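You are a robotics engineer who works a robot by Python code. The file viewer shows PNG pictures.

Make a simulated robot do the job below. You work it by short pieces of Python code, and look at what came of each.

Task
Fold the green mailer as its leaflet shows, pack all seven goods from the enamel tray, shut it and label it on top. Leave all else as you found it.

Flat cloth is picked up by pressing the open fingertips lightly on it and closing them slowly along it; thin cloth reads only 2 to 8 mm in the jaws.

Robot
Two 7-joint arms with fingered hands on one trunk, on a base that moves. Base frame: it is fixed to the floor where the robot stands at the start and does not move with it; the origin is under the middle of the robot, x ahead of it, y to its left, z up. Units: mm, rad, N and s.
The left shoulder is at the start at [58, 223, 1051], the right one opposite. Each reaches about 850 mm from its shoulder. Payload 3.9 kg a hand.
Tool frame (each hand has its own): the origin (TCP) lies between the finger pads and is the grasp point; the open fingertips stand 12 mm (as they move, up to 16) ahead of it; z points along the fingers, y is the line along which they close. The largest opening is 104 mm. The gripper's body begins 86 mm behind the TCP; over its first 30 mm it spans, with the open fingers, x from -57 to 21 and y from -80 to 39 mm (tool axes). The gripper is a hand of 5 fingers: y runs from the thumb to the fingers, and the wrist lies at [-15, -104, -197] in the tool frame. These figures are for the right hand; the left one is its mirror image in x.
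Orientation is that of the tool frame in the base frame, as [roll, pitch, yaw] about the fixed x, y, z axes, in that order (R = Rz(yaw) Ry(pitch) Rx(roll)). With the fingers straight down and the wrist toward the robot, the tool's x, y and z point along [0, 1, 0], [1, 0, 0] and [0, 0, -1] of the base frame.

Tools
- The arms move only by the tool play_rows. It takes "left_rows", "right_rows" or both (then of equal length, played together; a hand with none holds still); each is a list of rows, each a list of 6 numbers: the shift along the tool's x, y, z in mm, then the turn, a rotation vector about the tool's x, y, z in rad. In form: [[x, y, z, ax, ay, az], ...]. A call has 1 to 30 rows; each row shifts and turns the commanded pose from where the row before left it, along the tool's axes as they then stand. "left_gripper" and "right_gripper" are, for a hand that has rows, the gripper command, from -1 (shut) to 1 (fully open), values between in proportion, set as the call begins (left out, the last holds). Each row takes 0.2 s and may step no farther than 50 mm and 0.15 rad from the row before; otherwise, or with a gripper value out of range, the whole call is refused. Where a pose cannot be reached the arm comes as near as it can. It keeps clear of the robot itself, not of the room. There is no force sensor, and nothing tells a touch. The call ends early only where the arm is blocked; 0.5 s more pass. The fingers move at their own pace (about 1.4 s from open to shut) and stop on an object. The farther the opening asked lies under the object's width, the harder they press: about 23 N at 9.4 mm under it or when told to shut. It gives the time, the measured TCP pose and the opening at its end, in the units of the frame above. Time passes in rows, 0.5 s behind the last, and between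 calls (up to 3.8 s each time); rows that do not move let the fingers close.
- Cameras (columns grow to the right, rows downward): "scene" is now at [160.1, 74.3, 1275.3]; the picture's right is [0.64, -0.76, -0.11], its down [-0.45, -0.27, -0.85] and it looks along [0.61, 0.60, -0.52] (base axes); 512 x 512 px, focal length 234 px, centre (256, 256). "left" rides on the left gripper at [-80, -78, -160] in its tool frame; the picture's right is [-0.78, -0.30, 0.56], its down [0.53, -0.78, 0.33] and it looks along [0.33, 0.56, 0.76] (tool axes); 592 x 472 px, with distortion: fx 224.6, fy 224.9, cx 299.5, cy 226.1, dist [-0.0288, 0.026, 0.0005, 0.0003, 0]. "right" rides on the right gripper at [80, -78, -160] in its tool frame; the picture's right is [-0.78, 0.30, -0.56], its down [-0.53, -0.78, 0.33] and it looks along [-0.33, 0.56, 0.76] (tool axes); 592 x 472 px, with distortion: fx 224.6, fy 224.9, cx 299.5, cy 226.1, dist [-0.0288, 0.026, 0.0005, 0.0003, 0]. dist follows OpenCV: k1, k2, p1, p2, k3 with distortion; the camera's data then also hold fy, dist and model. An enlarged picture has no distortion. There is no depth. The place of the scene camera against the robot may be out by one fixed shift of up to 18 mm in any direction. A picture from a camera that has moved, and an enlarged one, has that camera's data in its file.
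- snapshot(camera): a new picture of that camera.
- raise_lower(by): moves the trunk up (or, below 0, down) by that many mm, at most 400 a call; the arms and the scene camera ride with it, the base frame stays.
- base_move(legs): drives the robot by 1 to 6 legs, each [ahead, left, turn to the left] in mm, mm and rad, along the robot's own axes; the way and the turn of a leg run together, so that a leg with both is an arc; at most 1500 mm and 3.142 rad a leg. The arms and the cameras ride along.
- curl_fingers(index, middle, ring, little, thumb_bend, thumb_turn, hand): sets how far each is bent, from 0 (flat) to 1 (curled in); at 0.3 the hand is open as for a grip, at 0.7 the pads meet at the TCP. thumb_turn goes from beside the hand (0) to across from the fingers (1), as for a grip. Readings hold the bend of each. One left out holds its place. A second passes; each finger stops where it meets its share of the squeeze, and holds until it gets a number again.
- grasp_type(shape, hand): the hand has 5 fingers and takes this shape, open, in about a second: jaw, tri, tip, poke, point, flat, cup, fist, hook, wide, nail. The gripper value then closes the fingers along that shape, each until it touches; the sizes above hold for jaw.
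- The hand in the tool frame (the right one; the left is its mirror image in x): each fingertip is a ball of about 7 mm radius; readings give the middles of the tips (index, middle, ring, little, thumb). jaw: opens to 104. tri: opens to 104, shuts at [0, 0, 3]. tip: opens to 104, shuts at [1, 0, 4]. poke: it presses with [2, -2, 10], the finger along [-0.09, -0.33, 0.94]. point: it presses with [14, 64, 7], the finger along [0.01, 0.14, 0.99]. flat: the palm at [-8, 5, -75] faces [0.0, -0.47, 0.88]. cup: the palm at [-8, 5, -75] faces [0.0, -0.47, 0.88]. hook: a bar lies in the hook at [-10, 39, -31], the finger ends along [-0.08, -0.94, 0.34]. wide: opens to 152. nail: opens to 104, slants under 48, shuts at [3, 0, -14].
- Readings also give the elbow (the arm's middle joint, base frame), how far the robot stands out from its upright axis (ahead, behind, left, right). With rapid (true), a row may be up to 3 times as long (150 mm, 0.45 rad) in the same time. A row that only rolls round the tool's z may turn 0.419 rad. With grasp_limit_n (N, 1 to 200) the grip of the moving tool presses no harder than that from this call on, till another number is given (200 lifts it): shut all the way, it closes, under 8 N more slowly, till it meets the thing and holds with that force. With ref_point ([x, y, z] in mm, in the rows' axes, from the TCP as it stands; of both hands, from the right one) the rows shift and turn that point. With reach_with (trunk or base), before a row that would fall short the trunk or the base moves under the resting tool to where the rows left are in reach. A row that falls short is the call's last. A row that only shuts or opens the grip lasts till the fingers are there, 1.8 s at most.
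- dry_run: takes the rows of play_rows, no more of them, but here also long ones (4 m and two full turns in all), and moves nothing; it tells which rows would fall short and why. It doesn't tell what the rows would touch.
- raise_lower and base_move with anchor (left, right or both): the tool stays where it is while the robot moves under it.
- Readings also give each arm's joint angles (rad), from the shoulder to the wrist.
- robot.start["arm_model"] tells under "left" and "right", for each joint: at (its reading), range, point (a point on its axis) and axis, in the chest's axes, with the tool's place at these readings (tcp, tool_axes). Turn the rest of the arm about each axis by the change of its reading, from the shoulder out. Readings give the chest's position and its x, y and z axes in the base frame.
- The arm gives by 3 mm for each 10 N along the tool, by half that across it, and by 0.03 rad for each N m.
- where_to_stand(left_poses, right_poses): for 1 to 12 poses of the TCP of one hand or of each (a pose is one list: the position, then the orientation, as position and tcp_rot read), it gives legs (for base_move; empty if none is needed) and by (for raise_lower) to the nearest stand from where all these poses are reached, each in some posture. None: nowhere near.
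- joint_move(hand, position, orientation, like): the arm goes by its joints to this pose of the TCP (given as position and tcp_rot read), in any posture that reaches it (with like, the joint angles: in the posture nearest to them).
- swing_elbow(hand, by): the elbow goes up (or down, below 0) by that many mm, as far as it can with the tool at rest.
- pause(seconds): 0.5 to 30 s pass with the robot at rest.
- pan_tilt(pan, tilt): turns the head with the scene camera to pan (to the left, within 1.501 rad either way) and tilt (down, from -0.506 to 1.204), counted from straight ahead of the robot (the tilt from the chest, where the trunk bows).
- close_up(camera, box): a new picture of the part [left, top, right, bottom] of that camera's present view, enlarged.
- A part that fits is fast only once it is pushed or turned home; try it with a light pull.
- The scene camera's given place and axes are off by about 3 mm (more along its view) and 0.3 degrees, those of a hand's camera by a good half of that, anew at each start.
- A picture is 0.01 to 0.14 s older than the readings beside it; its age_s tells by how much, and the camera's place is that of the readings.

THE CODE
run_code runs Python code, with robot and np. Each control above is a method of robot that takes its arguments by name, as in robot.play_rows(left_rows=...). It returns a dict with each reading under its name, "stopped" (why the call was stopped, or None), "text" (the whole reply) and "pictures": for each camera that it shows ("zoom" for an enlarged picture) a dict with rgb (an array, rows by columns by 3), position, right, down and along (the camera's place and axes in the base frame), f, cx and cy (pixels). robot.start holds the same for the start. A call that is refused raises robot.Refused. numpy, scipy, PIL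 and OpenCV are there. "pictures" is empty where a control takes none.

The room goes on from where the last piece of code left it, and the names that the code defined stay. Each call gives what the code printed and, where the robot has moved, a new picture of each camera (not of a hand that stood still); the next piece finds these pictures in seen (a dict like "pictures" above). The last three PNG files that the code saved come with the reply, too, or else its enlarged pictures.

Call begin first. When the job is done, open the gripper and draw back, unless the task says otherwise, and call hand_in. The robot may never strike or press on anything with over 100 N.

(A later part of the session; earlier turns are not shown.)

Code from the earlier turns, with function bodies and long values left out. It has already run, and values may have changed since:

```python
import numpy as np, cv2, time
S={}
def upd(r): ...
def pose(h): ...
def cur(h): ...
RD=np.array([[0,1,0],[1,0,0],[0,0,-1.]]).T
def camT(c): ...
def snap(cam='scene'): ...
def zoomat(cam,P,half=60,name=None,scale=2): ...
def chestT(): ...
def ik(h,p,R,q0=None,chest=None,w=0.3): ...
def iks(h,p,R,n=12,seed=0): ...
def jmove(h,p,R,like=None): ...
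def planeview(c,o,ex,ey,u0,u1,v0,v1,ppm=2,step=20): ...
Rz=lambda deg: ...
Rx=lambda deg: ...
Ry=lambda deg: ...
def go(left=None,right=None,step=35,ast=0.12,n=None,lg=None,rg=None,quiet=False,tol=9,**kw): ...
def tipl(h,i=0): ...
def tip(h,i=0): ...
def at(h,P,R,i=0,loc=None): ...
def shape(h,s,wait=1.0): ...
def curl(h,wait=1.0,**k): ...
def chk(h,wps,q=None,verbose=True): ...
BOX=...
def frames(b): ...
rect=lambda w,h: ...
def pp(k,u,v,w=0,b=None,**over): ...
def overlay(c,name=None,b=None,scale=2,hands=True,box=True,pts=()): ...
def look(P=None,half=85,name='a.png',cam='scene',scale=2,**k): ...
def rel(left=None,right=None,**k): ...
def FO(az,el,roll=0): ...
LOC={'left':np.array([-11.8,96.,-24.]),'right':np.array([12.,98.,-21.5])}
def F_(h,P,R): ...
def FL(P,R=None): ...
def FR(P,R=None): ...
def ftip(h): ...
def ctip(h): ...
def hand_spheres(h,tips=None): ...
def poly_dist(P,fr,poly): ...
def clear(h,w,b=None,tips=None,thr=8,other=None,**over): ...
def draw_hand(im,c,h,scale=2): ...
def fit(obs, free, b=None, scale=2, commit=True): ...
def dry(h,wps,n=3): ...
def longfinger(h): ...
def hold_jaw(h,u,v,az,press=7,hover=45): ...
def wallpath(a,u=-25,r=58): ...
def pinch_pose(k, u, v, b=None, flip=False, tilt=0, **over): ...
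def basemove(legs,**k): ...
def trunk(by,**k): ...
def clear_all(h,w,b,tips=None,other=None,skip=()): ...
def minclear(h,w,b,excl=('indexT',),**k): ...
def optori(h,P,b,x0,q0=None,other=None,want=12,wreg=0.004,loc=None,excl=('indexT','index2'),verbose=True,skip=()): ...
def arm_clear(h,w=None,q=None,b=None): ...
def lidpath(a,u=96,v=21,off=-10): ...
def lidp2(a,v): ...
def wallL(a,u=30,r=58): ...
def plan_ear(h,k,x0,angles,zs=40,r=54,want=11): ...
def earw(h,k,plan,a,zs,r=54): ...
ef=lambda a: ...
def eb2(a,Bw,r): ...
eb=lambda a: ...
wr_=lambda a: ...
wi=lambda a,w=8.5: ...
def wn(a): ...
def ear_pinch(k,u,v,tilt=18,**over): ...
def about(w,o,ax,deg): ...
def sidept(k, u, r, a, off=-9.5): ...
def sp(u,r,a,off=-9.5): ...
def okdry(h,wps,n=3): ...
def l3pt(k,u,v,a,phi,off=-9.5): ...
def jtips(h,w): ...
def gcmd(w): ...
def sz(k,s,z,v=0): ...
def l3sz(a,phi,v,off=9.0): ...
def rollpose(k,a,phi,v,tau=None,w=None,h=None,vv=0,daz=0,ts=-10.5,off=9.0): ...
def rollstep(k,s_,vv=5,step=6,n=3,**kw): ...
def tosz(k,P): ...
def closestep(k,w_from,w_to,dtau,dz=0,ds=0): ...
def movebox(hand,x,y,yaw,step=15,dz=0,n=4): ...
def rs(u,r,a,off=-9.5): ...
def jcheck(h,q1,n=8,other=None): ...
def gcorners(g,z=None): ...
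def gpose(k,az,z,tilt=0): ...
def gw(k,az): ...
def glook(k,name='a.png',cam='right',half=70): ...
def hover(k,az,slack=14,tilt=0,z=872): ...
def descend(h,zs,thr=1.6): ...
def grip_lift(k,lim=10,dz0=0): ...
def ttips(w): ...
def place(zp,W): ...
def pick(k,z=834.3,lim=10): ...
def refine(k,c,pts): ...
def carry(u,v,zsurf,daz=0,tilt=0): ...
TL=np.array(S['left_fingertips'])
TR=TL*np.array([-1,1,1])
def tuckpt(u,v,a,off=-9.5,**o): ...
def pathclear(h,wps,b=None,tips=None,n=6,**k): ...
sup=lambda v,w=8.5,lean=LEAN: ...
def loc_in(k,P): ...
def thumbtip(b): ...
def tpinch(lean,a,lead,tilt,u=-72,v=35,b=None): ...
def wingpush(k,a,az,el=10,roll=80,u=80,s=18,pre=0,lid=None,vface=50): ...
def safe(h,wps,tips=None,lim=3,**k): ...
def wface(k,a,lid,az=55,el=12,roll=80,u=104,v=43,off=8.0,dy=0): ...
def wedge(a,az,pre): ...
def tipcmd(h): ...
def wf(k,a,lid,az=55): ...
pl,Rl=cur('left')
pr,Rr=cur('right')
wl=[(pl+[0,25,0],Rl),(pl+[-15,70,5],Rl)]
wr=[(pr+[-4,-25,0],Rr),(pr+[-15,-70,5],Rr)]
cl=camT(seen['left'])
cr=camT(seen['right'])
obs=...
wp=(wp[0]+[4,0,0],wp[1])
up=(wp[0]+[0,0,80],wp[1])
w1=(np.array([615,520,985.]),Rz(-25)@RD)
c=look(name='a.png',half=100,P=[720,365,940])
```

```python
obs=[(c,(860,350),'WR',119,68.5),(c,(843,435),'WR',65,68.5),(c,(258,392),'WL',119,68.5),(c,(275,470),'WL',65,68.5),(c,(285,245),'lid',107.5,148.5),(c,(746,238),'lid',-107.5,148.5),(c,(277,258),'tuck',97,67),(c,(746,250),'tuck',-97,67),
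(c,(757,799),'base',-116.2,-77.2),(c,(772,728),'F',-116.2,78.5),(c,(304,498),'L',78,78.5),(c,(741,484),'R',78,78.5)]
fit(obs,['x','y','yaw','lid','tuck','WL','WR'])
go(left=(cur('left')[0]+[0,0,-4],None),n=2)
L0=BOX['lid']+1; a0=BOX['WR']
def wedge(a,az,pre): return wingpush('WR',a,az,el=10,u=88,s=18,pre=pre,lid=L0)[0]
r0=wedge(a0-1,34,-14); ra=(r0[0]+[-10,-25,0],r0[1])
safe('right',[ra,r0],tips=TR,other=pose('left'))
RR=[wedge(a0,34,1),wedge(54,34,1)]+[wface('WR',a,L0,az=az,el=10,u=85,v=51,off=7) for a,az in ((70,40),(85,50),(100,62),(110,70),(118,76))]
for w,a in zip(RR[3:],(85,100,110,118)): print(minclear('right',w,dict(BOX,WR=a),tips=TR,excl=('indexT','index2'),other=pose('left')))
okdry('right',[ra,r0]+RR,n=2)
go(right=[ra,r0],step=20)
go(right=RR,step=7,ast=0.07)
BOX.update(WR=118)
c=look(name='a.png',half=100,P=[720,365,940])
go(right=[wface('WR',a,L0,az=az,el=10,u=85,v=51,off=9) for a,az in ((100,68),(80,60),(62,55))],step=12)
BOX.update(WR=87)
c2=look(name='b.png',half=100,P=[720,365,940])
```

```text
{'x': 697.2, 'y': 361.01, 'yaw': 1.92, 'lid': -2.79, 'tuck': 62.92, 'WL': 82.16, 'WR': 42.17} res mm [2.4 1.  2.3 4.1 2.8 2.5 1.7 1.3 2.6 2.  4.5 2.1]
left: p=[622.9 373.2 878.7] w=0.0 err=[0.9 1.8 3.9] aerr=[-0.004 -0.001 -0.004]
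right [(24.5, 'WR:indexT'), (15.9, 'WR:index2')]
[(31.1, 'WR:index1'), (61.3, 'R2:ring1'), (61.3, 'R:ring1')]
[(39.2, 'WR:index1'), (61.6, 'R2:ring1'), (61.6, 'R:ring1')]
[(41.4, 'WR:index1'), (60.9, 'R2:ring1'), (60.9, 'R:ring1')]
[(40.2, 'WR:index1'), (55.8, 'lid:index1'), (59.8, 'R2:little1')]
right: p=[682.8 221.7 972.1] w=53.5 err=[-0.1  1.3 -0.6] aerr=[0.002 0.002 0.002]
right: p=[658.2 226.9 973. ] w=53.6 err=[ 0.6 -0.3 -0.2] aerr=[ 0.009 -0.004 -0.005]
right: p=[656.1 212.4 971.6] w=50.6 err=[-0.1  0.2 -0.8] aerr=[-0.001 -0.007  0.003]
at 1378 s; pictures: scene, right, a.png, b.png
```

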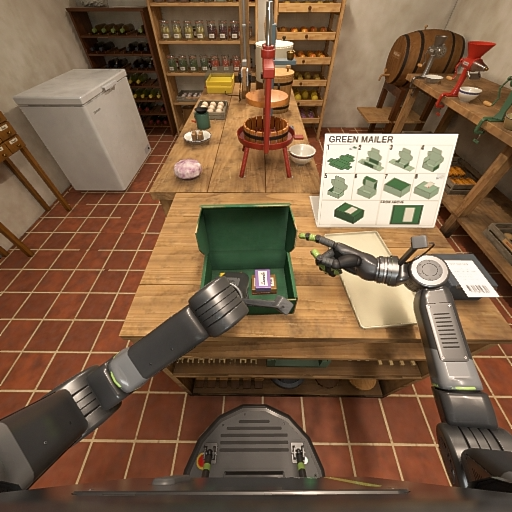

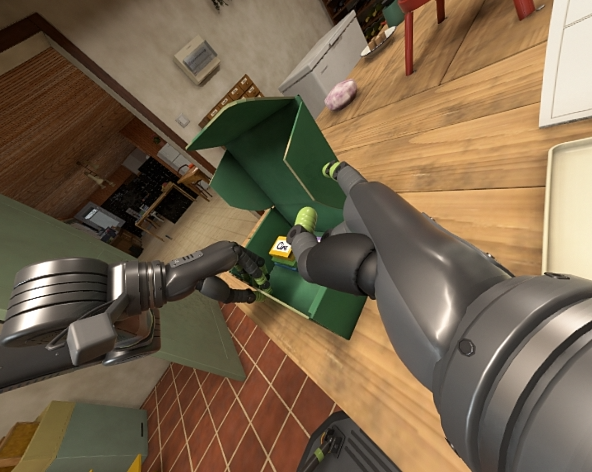

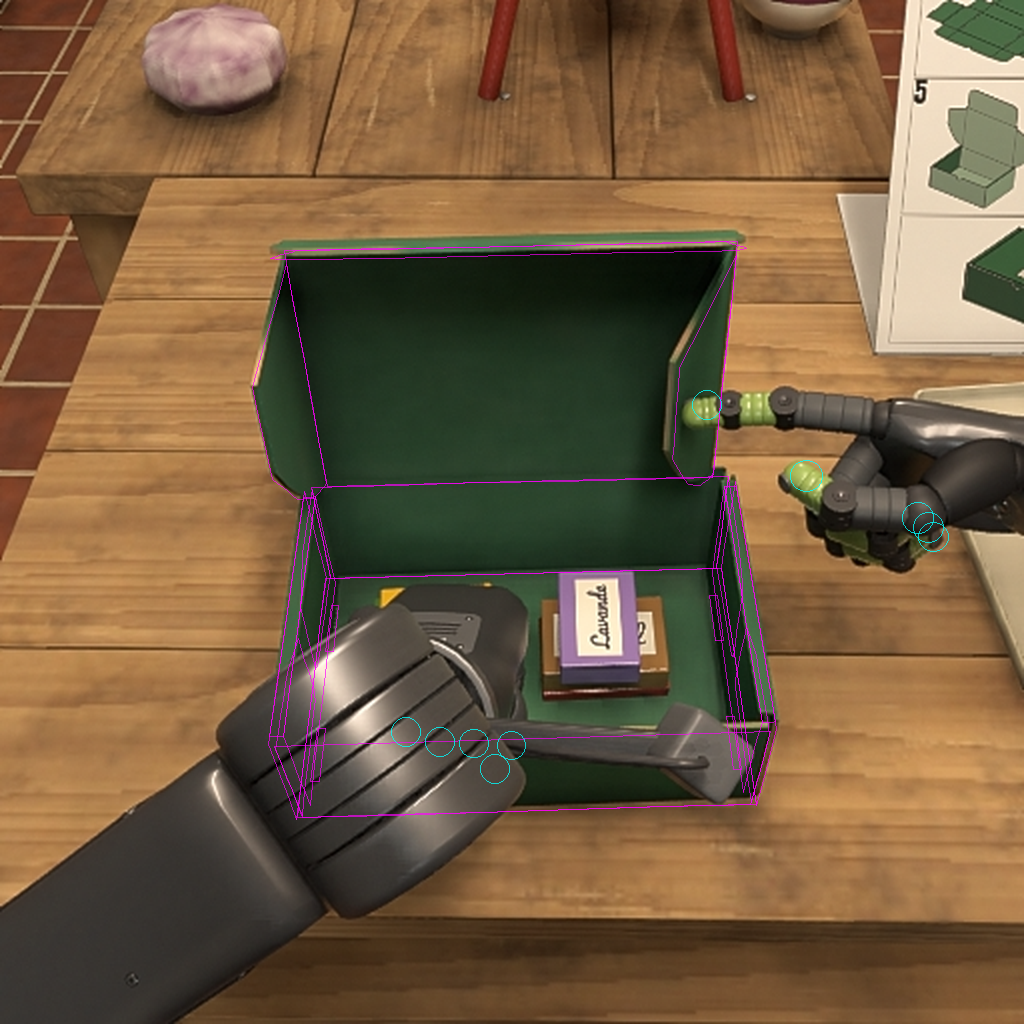

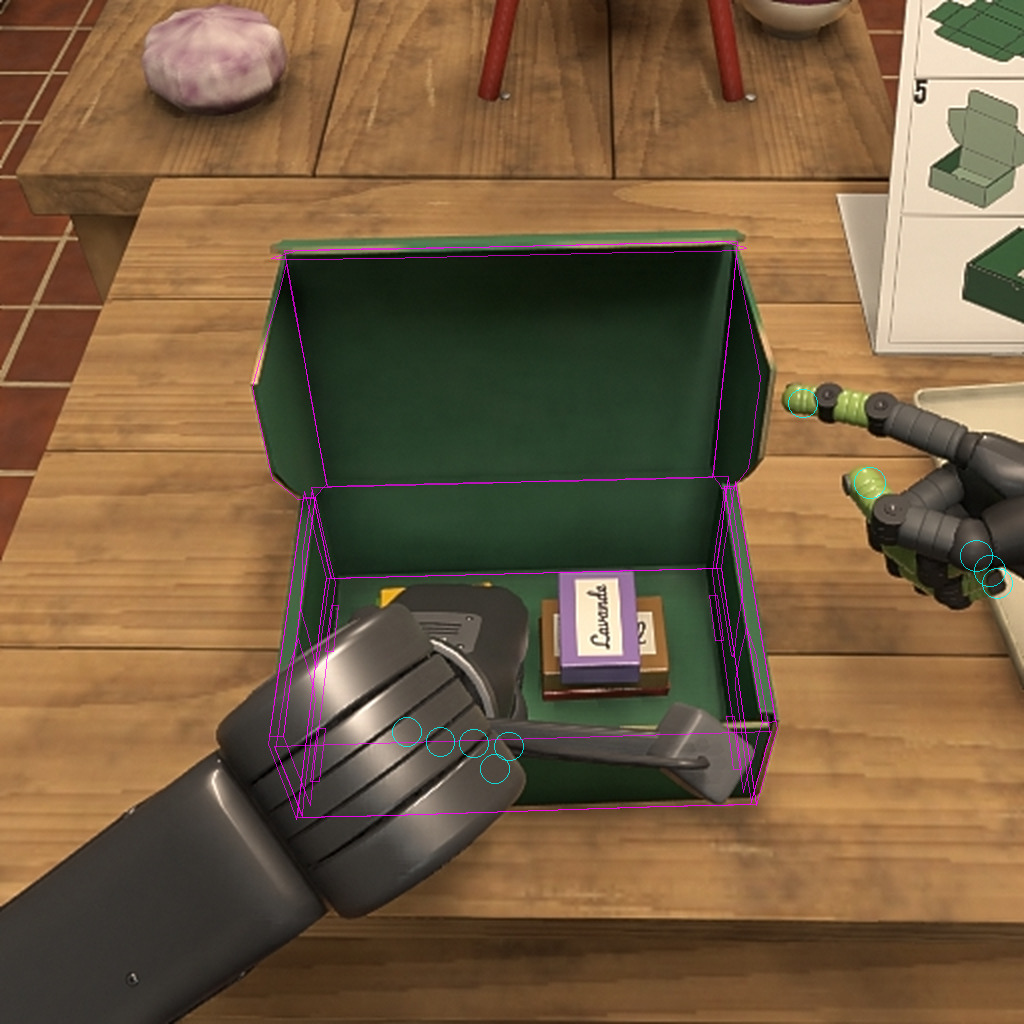

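```python
RR=[wface('WR',a,L0,az=az,el=10,u=85,v=51,off=7) for a,az in ((85,55),(100,64),(113,74),(125,82))]
print(minclear('right',RR[-1],dict(BOX,WR=125),tips=TR,excl=('indexT','index2'),other=pose('left'))); okdry('right',RR)
go(right=RR,step=8,ast=0.08)
BOX.update(WR=126)
c=look(name='a.png',half=100,P=[720,365,940])
go(right=[wface('WR',a,L0,az=az,el=10,u=85,v=51,off=o) for a,az,o in ((105,70,9),(85,60,9),(70,55,22))],step=12)
BOX.update(WR=87)
c2=look(name='b.png',half=100,P=[720,365,940])
```

```text
[(36.9, 'WR:index1'), (47.6, 'lid:index1'), (58.0, 'R2:little1')]
right: p=[665.  225.8 972.1] w=48.8 err=[-0.1  1.6 -0.8] aerr=[ 0.004 -0.003 -0.005]
right: p=[656.2 206.  971.7] w=50.4 err=[-0.5  0.  -0.6] aerr=[-0.001 -0.004 -0.004]
at 1382 s; pictures: scene, right, a.png, b.png
```

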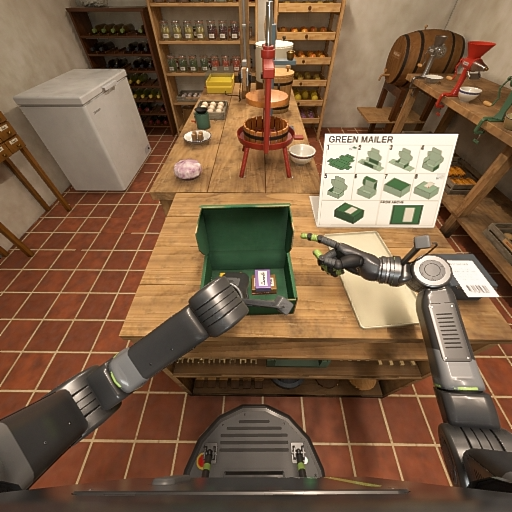

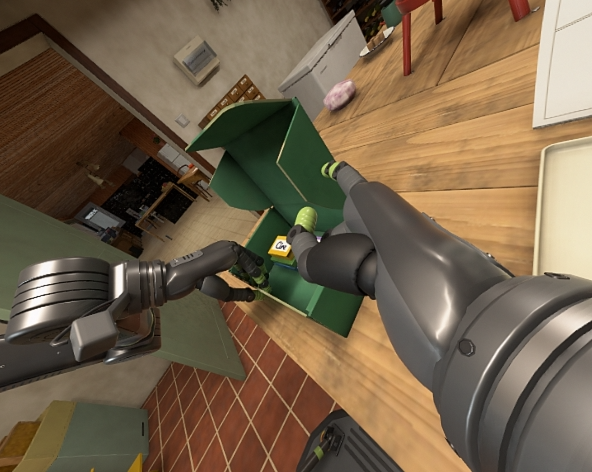

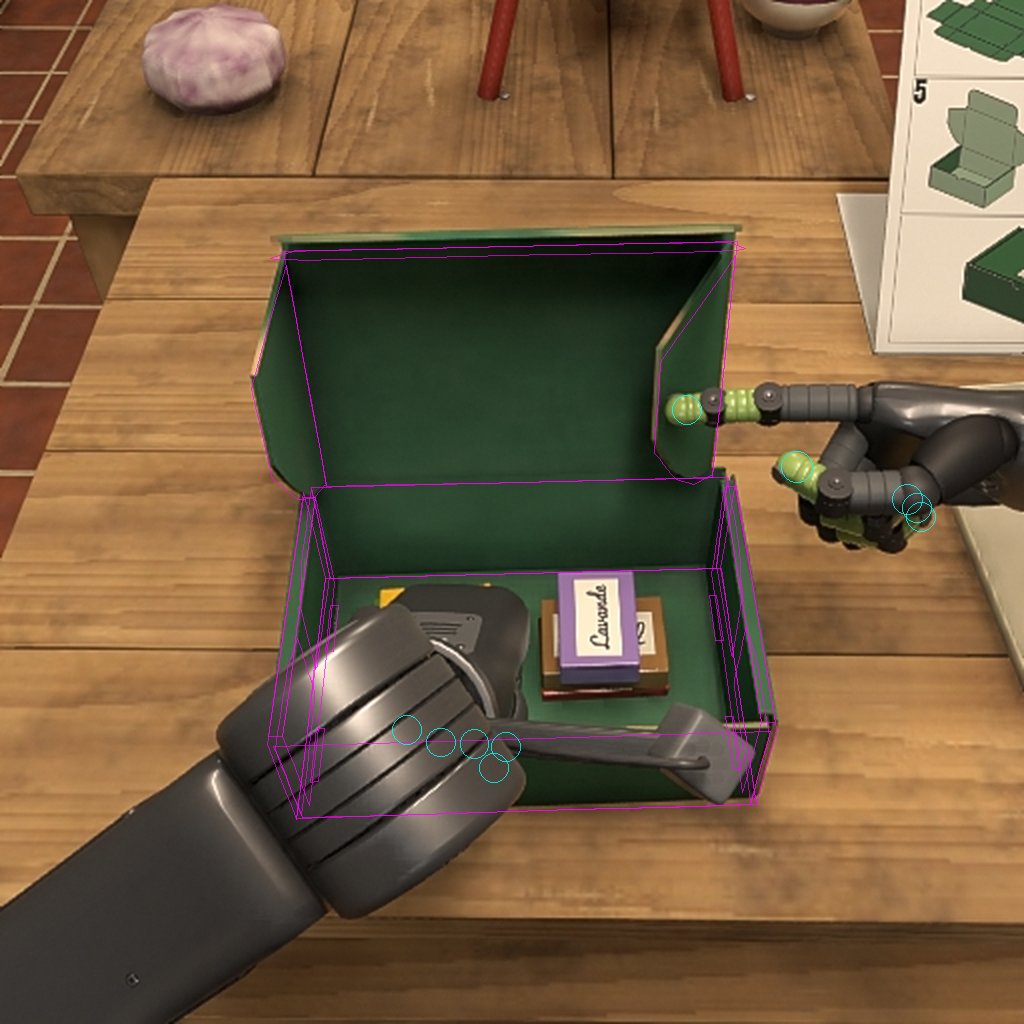

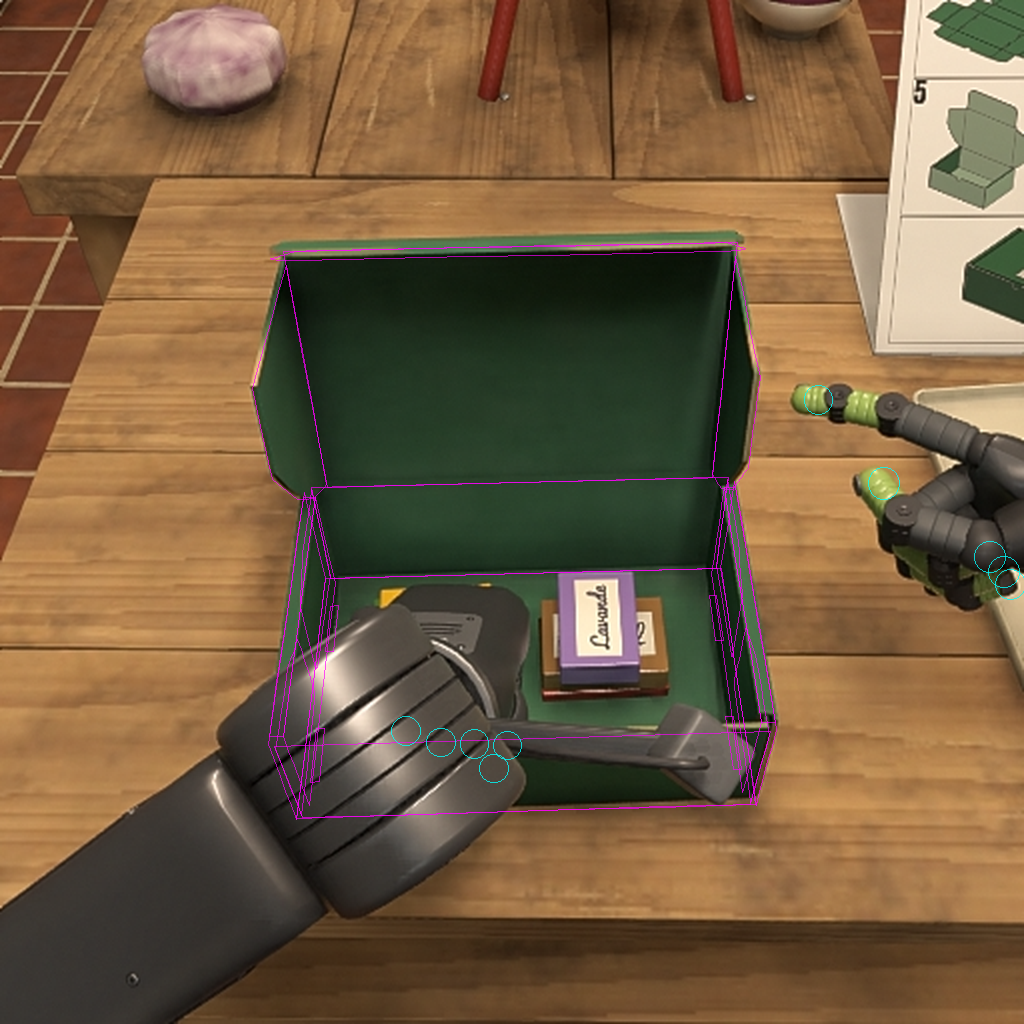

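```python
BOX.update(WR=88)
go(left=(cur('left')[0]+[0,0,4],None),n=2,quiet=True)
go(left=cur('left'),lg=gcmd(40),n=5,quiet=True)
p,R=cur('left'); w1=(p+[0,5,80],R); w2=(np.array([615,530,975.]),Rz(-25)@RD); w3=wface('WL',82,-3,u=85,v=45,off=55)
safe('left',[w1,w2],tips=jtips('left',40)); go(left=[w1,w2],step=30); go(left=w2,lg=1,n=5,quiet=True)
ez=S['left_elbow'][2]
if ez>960: upd(robot.swing_elbow(hand='left',by=float(935-ez)))
longfinger('left'); curl('left',index=0,wait=0.5); print(S['left_fingertips'][0])
w25=(w3[0]+[-25,20,0],w3[1]); safe('left',[w25,w3],tips=TL); go(left=[w25,w3],step=30); print(S['left_joint angles'])
c=look(name='a.png',half=100,P=[720,365,940])
def lidback(l,az,el,u=0,v=130,off=8.5,roll=0): return at('right',pp('lid',u,v,-off,lid=l),FO(az+BOX['yaw'],el,roll),loc=LOC['right'])
q=None
for l,az,el in [(-9,100,50),(10,100,50),(25,96,52),(40,92,55),(55,88,58)]:
    w=lidback(l,az,el); q,e=ik('right',*w,np.array([1.2,.5,-1.2,1.3,1.6,-1.4,-.7]) if q is None else q); print(l,w[0].round(),'%.1f'%e,q.round(2),minclear('right',w,dict(BOX,lid=max(l,-3))))
```

```text
left [(15.5, 'F:thumbT'), (54.6, 'F:thumbT')]
left: p=[614.  533.6 973.8] w=39.5 err=[-1.   3.6 -1.2] aerr=[ 0.002  0.001 -0.002]
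left [[-9.4, 77.1, -7.1], [10.6, -7.5, -56.9], [25.0, -9.6, -62.7], [37.0, -9.6, -67.5], [-17.0, 30.7, -26.7]]
[-11.1, 86.3, -14.5]
left [(15.4, 'WL:indexT'), (49.0, 'WL:indexT')]
left: p=[650.5 536.8 974.6] w=50.6 err=[-0.2  0.7 -0.1] aerr=[-0.005  0.006 -0.   ]
[0.162, 0.297, 0.33, 1.782, 1.55, -1.564, 0.344]
-9 [ 851.  271. 1017.] 0.0 [ 1.52  0.08 -1.17  0.5   1.64 -1.61 -1.35] [(13.9, 'lid:index2'), (14.5, 'tuck:index2'), (27.8, 'WR:thumb2')]
10 [ 809.  269. 1023.] 0.0 [ 1.45  0.27 -1.16  0.95  1.65 -1.6  -1.11] [(2.1, 'lid:index2'), (4.7, 'tuck:index2'), (22.0, 'WR:thumb2')]
25 [ 768.  266. 1021.] 0.0 [ 1.41  0.39 -1.17  1.25  1.63 -1.56 -0.87] [(3.8, 'lid:index2'), (6.3, 'tuck:thumbT'), (23.5, 'WR:thumb2')]
40 [ 731.  264. 1012.] 0.0 [ 1.38  0.46 -1.19  1.48  1.58 -1.54 -0.66] [(5.5, 'lid:index2'), (8.4, 'tuck:thumbT'), (28.4, 'WR:thumb2')]
55 [697. 262. 996.] 0.0 [ 1.35  0.51 -1.22  1.64  1.52 -1.53 -0.48] [(7.1, 'lid:index2'), (11.8, 'tuck:index2'), (35.1, 'WR:thumb2')]
at 1406 s; pictures: scene, left, a.png
```

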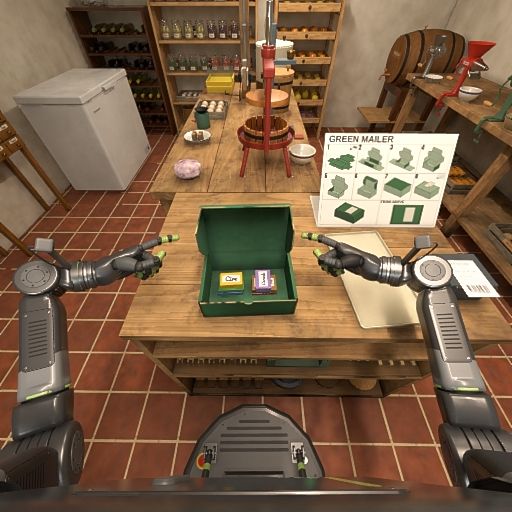

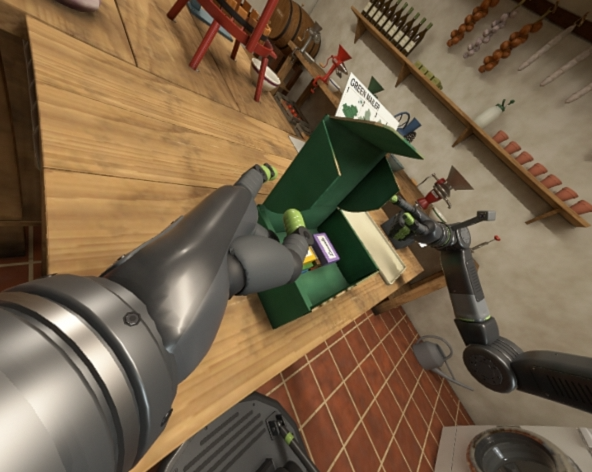

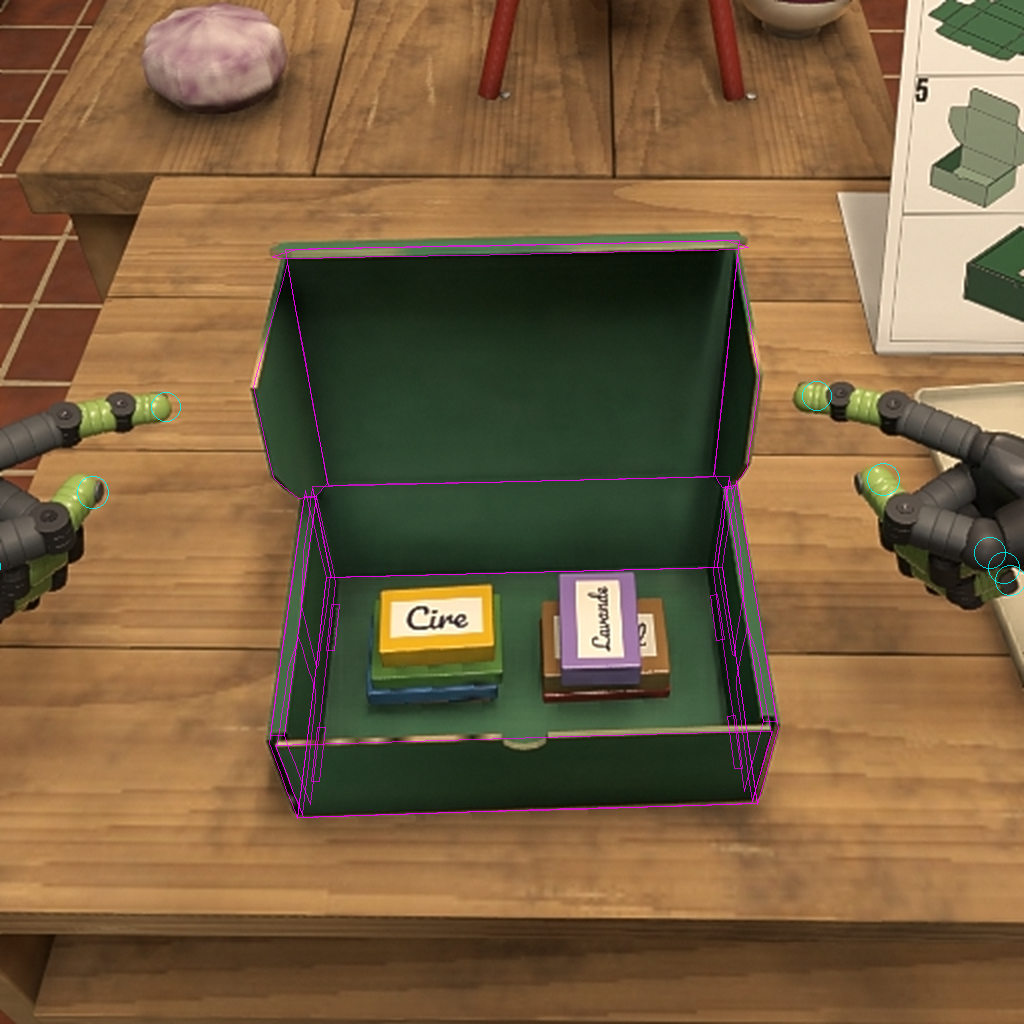

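```python
def ttop(l,a,az=72,el=48,u=0,v=30,off=8.5,roll=0): return at('right',pp('tuck',u,v,-off,lid=l,tuck=a),FO(az+BOX['yaw'],el,roll),loc=LOC['right'])
PS=[(-3,62,80,52,35),(-3,62,80,52,10),(8,64,77,50,8.5),(20,66,74,48,8.5),(32,67,72,46,8.5),(44,67,70,46,8.5),(55,67,68,46,8.5)]
WP=[ttop(l,a,az,el,off=o) for l,a,az,el,o in PS]
p,R=cur('right'); w1=(np.array([670,180,1090.]),FO(60,25,45)); w2=(WP[0][0]+[-10,-50,20],WP[0][1])
q=chk('right',[w1,w2]+WP)
for (l,a,*_),w in zip(PS,WP): print(minclear('right',w,dict(BOX,lid=l,tuck=a)))
safe('right',[w1,w2,WP[0]],tips=TR); okdry('right',[w1,w2]+WP,n=3)
go(right=[w1,w2,WP[0]],step=30); print(S['right_joint angles'])
go(right=WP[1:5],step=9)
BOX.update(lid=32,tuck=67)
c=look(name='a.png',half=100,P=[720,365,940]); overlay(snap('left'),'b.png'); overlay(snap('right'),'c.png')
```

```text
right [ 670.  180. 1090.] err 0.0 [ 0.67  0.61 -0.1   1.89  1.54 -1.62  0.34] margin 0.38 elbow [ 445.  -66. 1010.]
right [ 784.  215. 1109.] err 0.0 [ 1.34  0.31 -0.64  1.23  1.27 -1.92 -0.68] margin 0.08 elbow [ 576.   33. 1149.]
right [ 794.  265. 1089.] err 0.0 [ 1.33  0.2  -0.69  1.16  1.22 -1.85 -0.67] margin 0.16 elbow [ 583.   66. 1146.]
right [ 779.  264. 1069.] err 0.0 [ 1.26  0.24 -0.69  1.26  1.21 -1.84 -0.63] margin 0.17 elbow [ 576.   56. 1125.]
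right [ 740.  263. 1060.] err 0.0 [ 1.15  0.3  -0.65  1.51  1.23 -1.85 -0.46] margin 0.16 elbow [ 560.   35. 1094.]
right [ 700.  263. 1045.] err 0.0 [ 1.04  0.36 -0.61  1.73  1.23 -1.84 -0.32] margin 0.17 elbow [ 539.   16. 1063.]
right [ 666.  263. 1024.] err 0.0 [ 0.92  0.41 -0.59  1.91  1.21 -1.8  -0.23] margin 0.20 elbow [ 515.    0. 1036.]
right [ 636.  263. 1000.] err 0.0 [ 0.82  0.45 -0.6   2.04  1.16 -1.78 -0.16] margin 0.23 elbow [ 493.  -11. 1015.]
right [613. 263. 974.] err 0.0 [ 0.72  0.48 -0.61  2.13  1.1  -1.74 -0.11] margin 0.26 elbow [471. -20. 997.]
[(30.7, 'tuck:thumbT'), (46.7, 'lid:index2'), (77.4, 'WR:thumb2')]
[(5.7, 'tuck:thumbT'), (31.6, 'lid:index2'), (61.4, 'WR:thumb2')]
[(6.3, 'tuck:thumbT'), (30.3, 'lid:index2'), (56.2, 'WR:ring1')]
[(8.3, 'tuck:index2'), (29.3, 'lid:index2'), (48.8, 'WR:ring1')]
[(8.6, 'tuck:index2'), (27.9, 'lid:ring1'), (42.5, 'WR:ring1')]
[(8.9, 'tuck:index2'), (24.6, 'lid:ring1'), (39.5, 'WR:ring1')]
[(8.9, 'tuck:index2'), (22.0, 'lid:ring1'), (34.7, 'WR:little1')]
right [(28.5, 'WR:indexT'), (39.4, 'tuck:indexT'), (29.5, 'tuck:indexT')]
right: p=[ 793.8  266.1 1087.8] w=50.4 err=[-0.1  1.3 -1.4] aerr=[ 0.    -0.002  0.003]
[1.395, 0.284, -0.862, 1.18, 1.377, -1.744, -0.634]
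right: p=[ 665.6  263.4 1025.1] w=49.9 err=[-0.2  0.5  1.3] aerr=[ 0.005 -0.006 -0.002]
at 1415 s; pictures: scene, right, a.png, b.png, c.png
```

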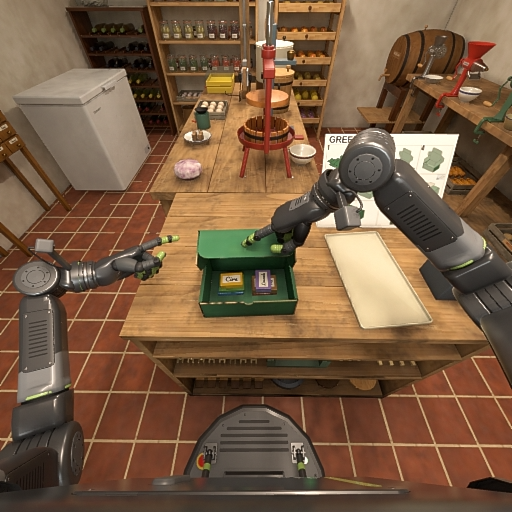

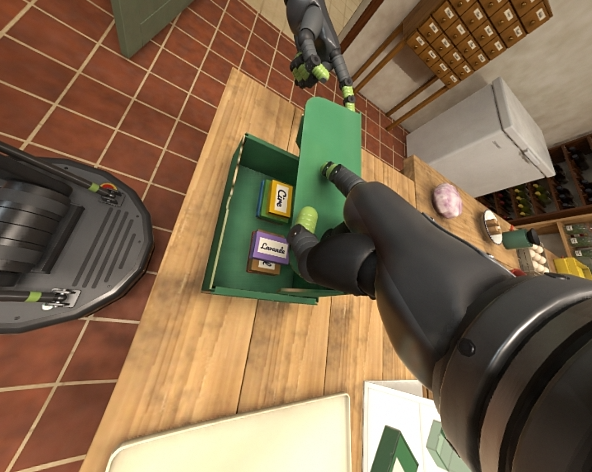

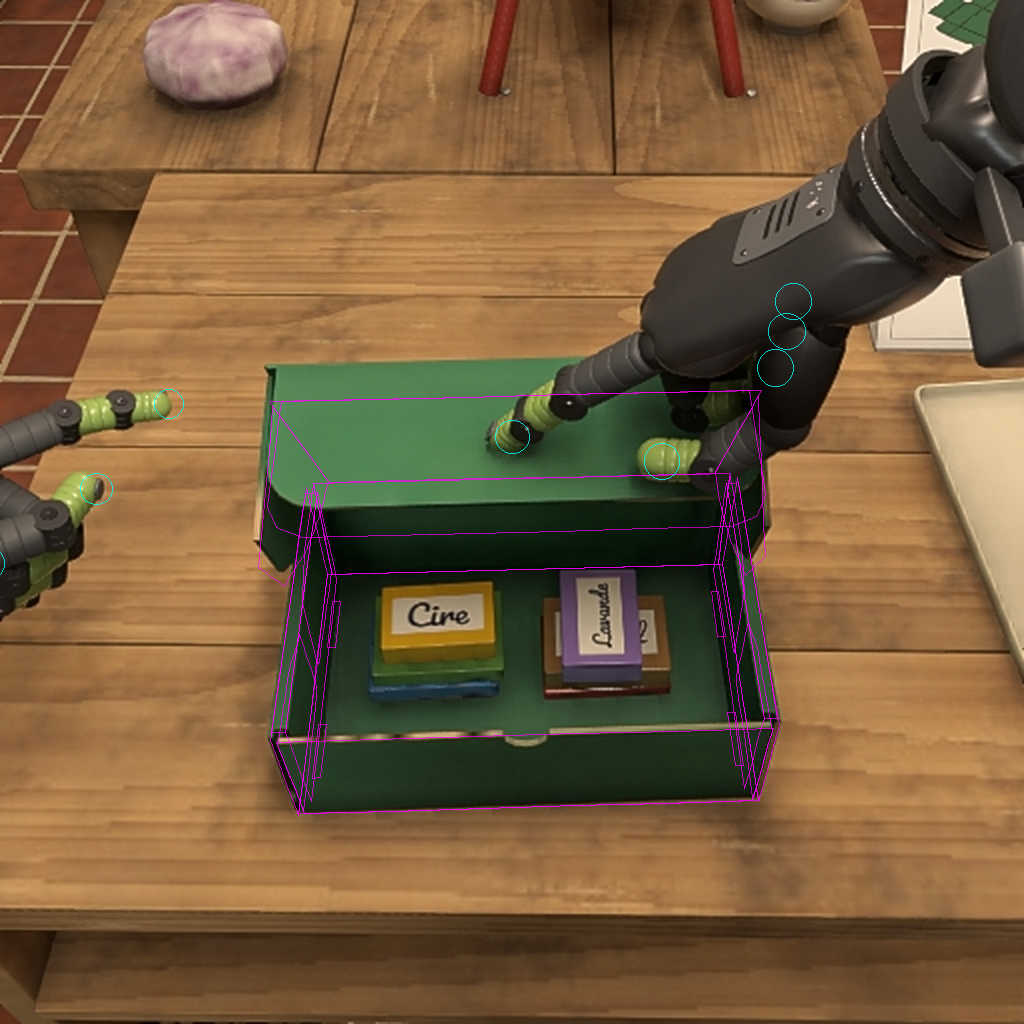

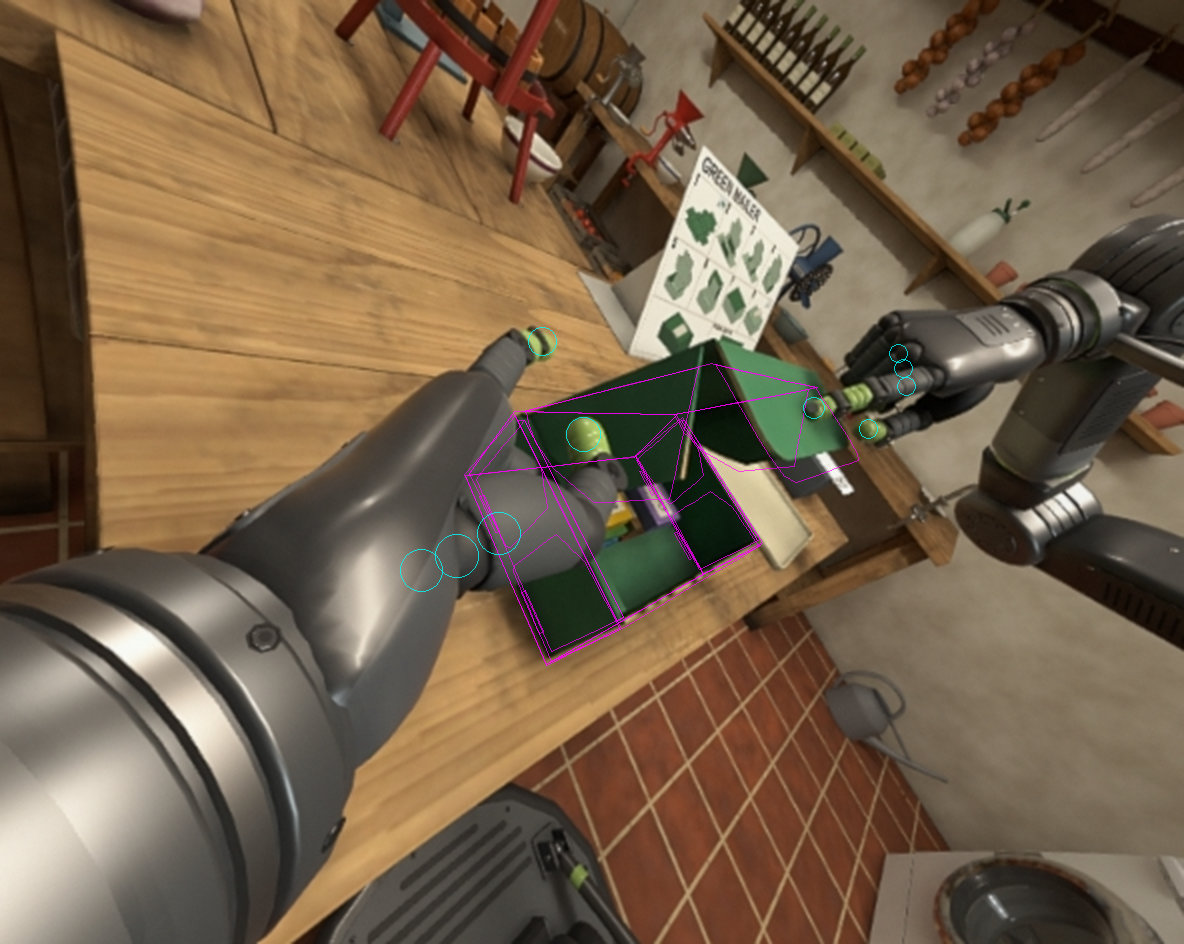

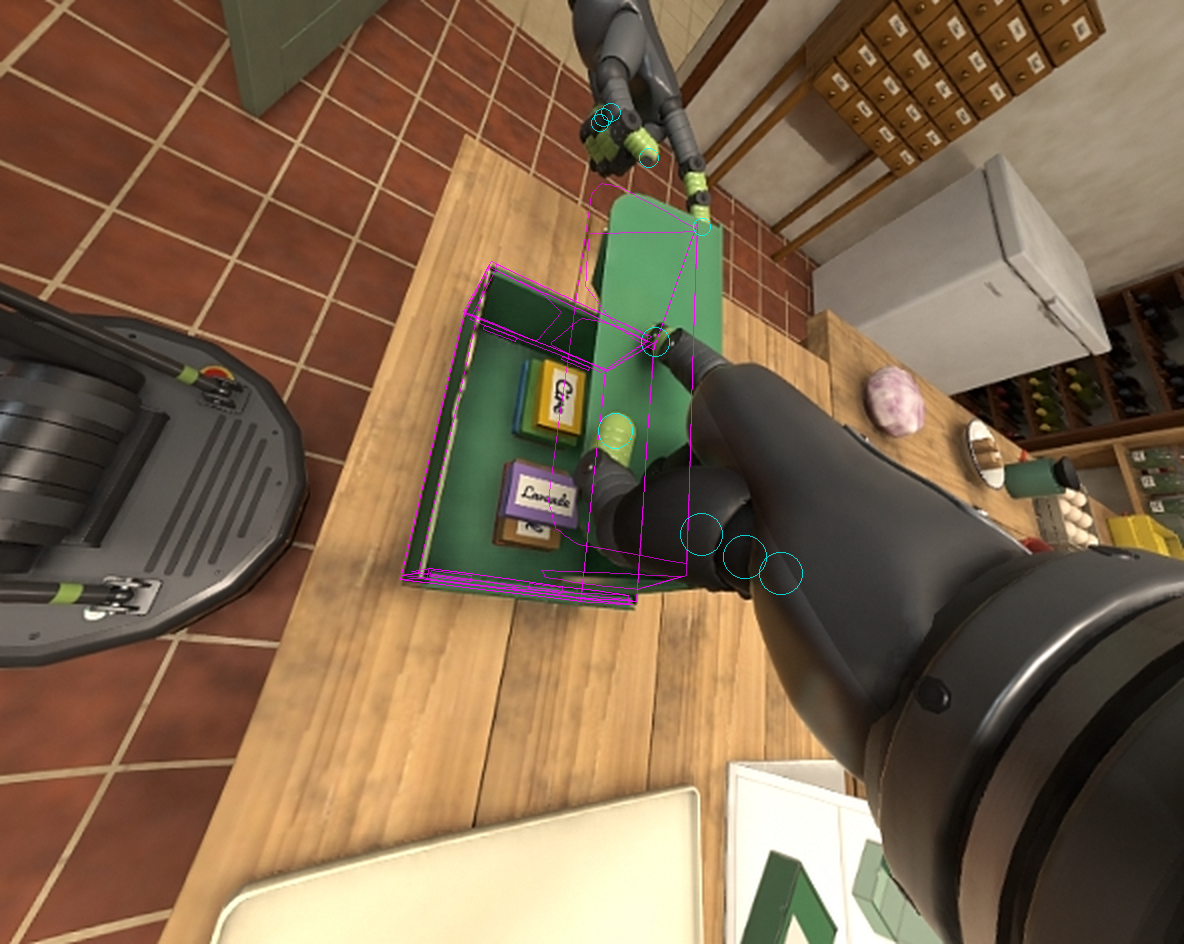

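```python
upd(robot.pause(seconds=0.5))
z=zoomat('left',pp('base',112,50,80),50); overlay(z,'a.png',box=False,hands=False)
c=look(name='b.png',half=45,P=pp('base',105,30,100),box=False,hands=False)
c=look(name='c.png',half=100,P=[720,365,940],box=False)
```

```text
at 1416 s; pictures: scene, right, a.png, b.png, c.png
```

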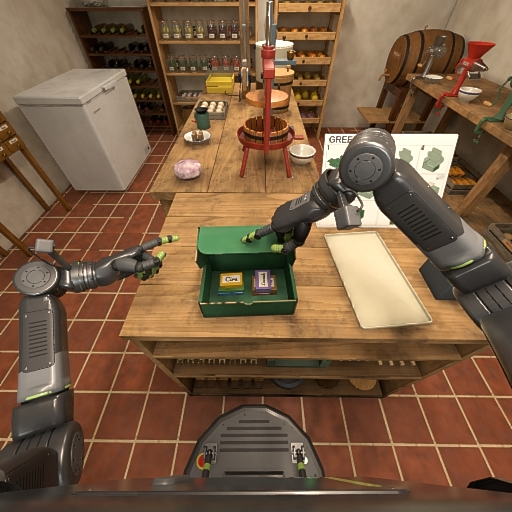

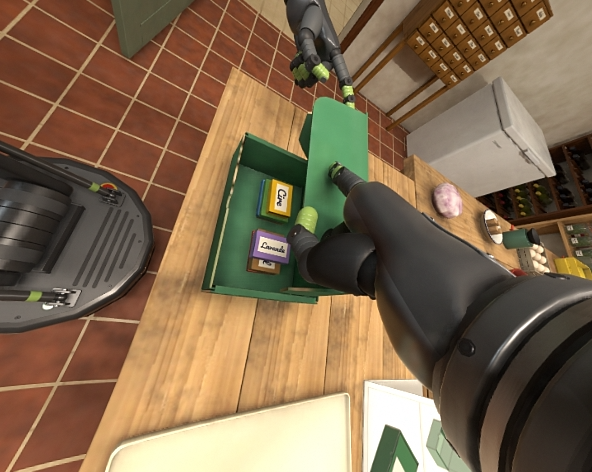

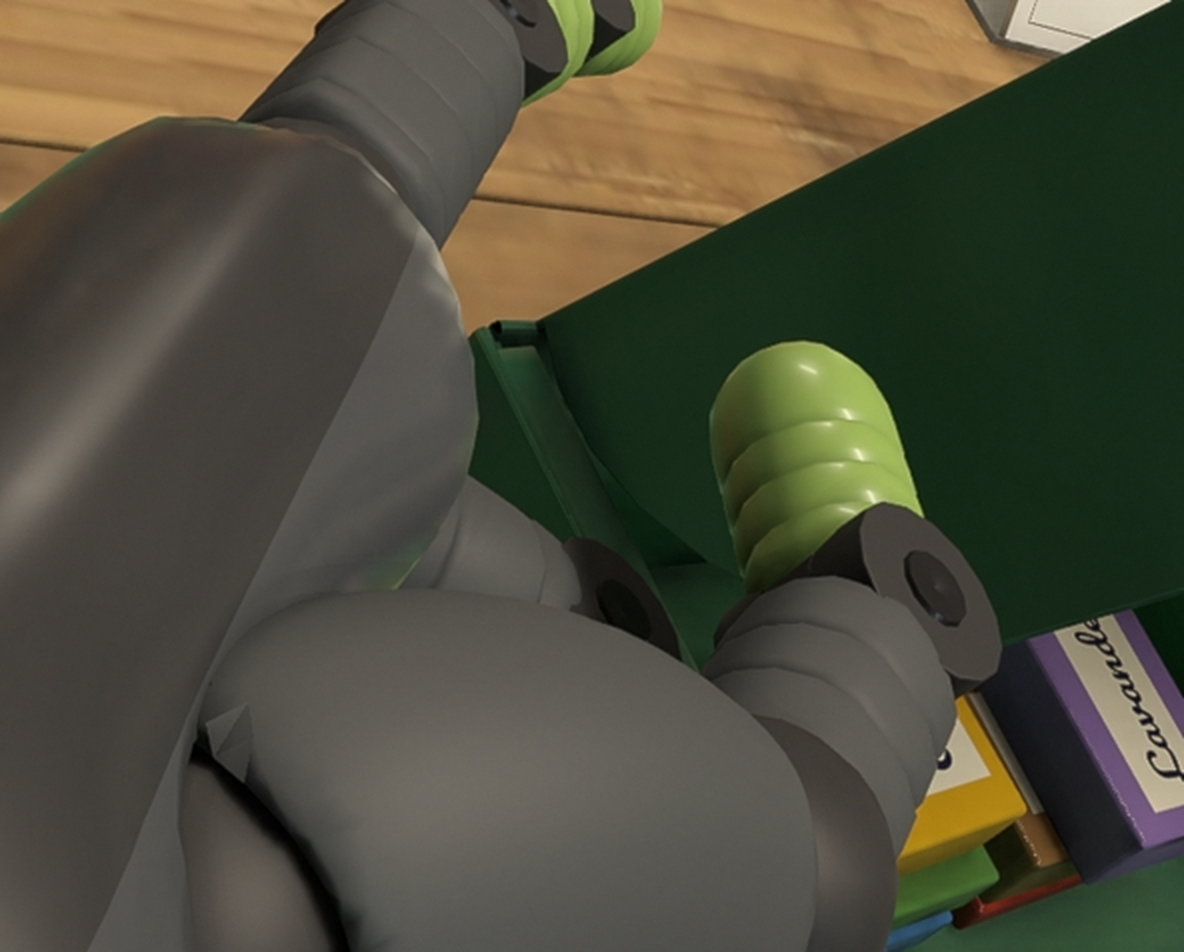

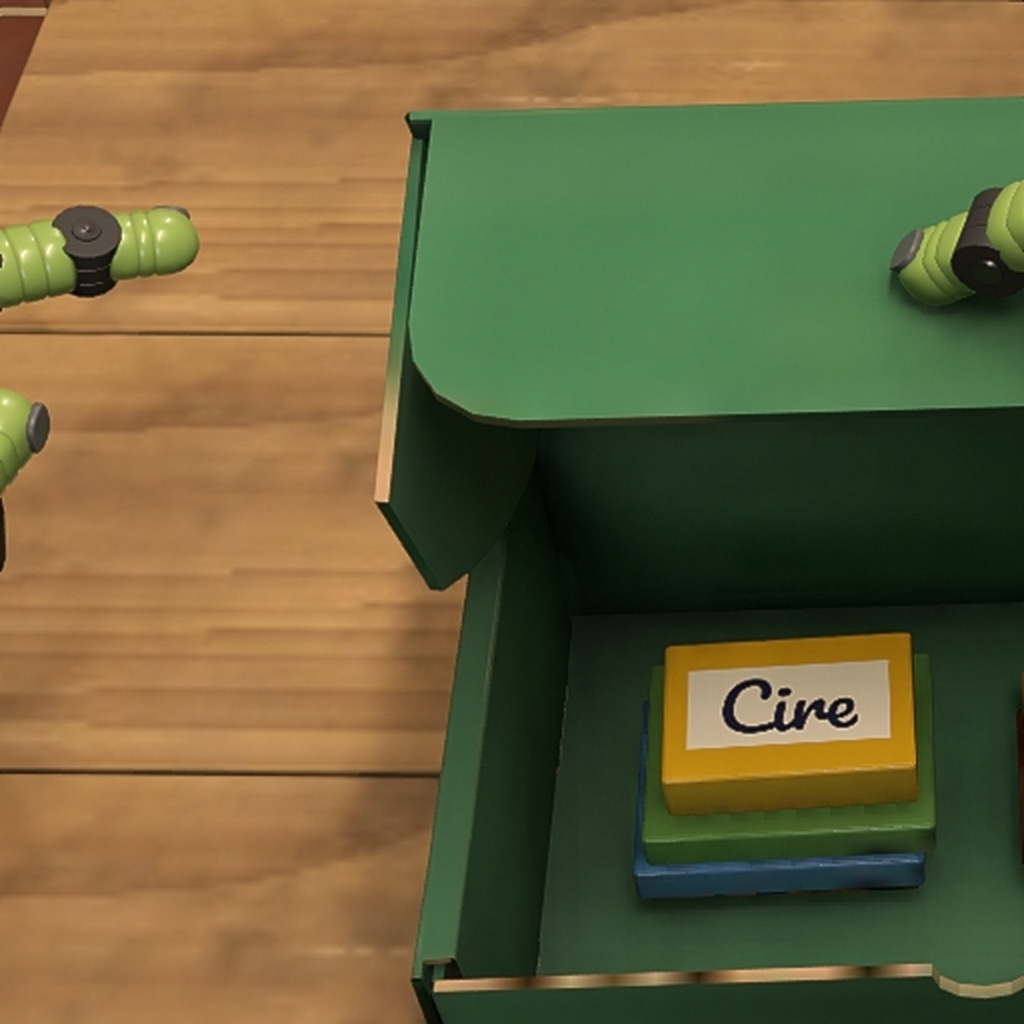

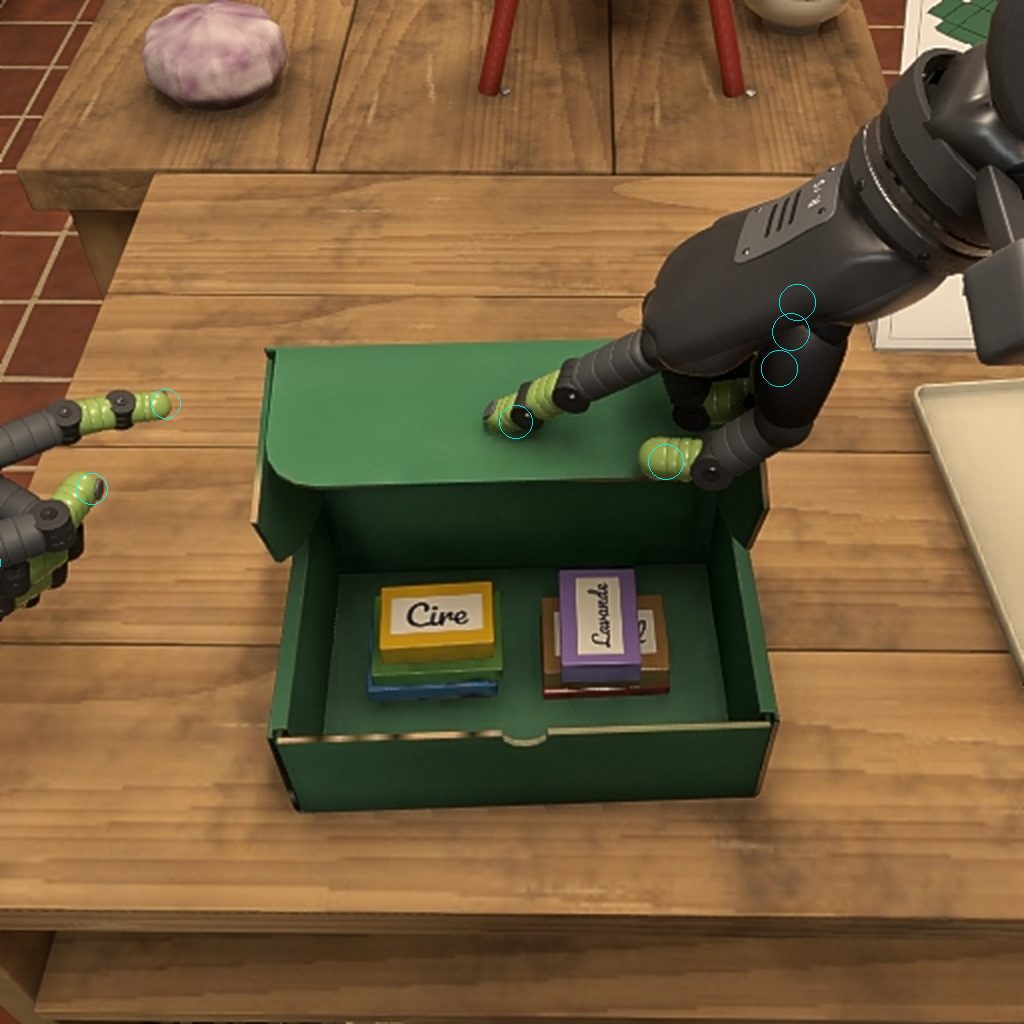

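```python
obs=[(c,(253,523),'WL',119,68.5),(c,(279,560),'WL',65,68.5),(c,(769,507),'WR',119,68.5),(c,(748,548),'WR',65,68.5),(c,(266,349),'lid',107.5,148.5),(c,(279,472),'tuck',97,67),
(c,(299,810),'base',116.2,-77.2),(c,(755,796),'base',-116.2,-77.2),(c,(279,740),'F',116.2,78.5),(c,(771,724),'F',-116.2,78.5)]
fit(obs,['x','y','yaw','lid','tuck','WL','WR'])
print(loc_in('tuck',tip('right')))
l0=BOX['lid']
wl=lambda l,a,off=8: (lambda w:(w[0]+[2,-4.5,0],w[1]))(wface('WL',a,l,u=100,v=40,off=off,az=58))
safe('left',[wl(l0,82,30),wl(l0,82,14)],tips=TL,other=pose('right'),lim=0)
LS=[(l0+2,88),(34,90),(44,90),(55,90)]
LL_=[wl(l,a) for l,a in LS]
RR=[ttop(l0+2,70,72,46,v=40,off=5),ttop(34,69,71,46,v=30,off=4),ttop(44,68,70,46,v=24,off=4),ttop(55,68,68,46,v=20,off=4)]
for (l,a),w in zip(LS,RR): print(minclear('right',w,dict(BOX,lid=l,tuck=68))[:2],minclear('left',wl(l,a),dict(BOX,lid=l,WL=a),excl=('indexT','index2'),other=w)[:2])
okdry('right',RR); okdry('left',[wl(l0,82,30)]+LL_)
go(left=[wl(l0,82,30),wl(l0,82,12)],step=25,quiet=True)
go(left=LL_,right=RR,step=9)
BOX.update(lid=55,tuck=68,WL=88)
c=look(name='a.png',half=100,P=[720,365,940]); cl=snap('left'); cr=snap('right'); overlay(cl,'b.png'); overlay(cr,'c.png')
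```

```text
{'x': 698.97, 'y': 361.33, 'yaw': 2.18, 'lid': 23.37, 'tuck': 75.57, 'WL': 81.98, 'WR': 86.39} res mm [1.1 0.2 0.5 0.7 2.1 0.7 2.8 2.1 1.5 0.2]
[-0.9 48.2 -5.5]
left [(19.5, 'WL:indexT'), (3.5, 'WL:indexT')]
[(5.0, 'tuck:index2'), (32.1, 'lid:ring1')] [(27.8, 'WL:thumbT'), (50.6, 'tuck:thumbT')]
[(4.4, 'tuck:index2'), (21.6, 'lid:index2')] [(28.7, 'WL:thumbT'), (43.2, 'tuck:thumbT')]
[(4.2, 'tuck:index2'), (14.9, 'lid:index2')] [(30.3, 'WL:thumbT'), (36.2, 'tuck:thumbT')]
[(3.2, 'tuck:index2'), (10.1, 'lid:index2')] [(29.1, 'L:middle1'), (29.4, 'tuck:thumbT')]
left: p=[579.  483.1 918.3] w=54.7 err=[-0.   1.8 -0.2] aerr=[-0.004 -0.    -0.001]
right: p=[624.  262.8 975.4] w=56.7 err=[-2.2 -0.2  1. ] aerr=[ 0.006 -0.011  0.006]
at 1420 s; pictures: scene, right, left, a.png, b.png, c.png
```

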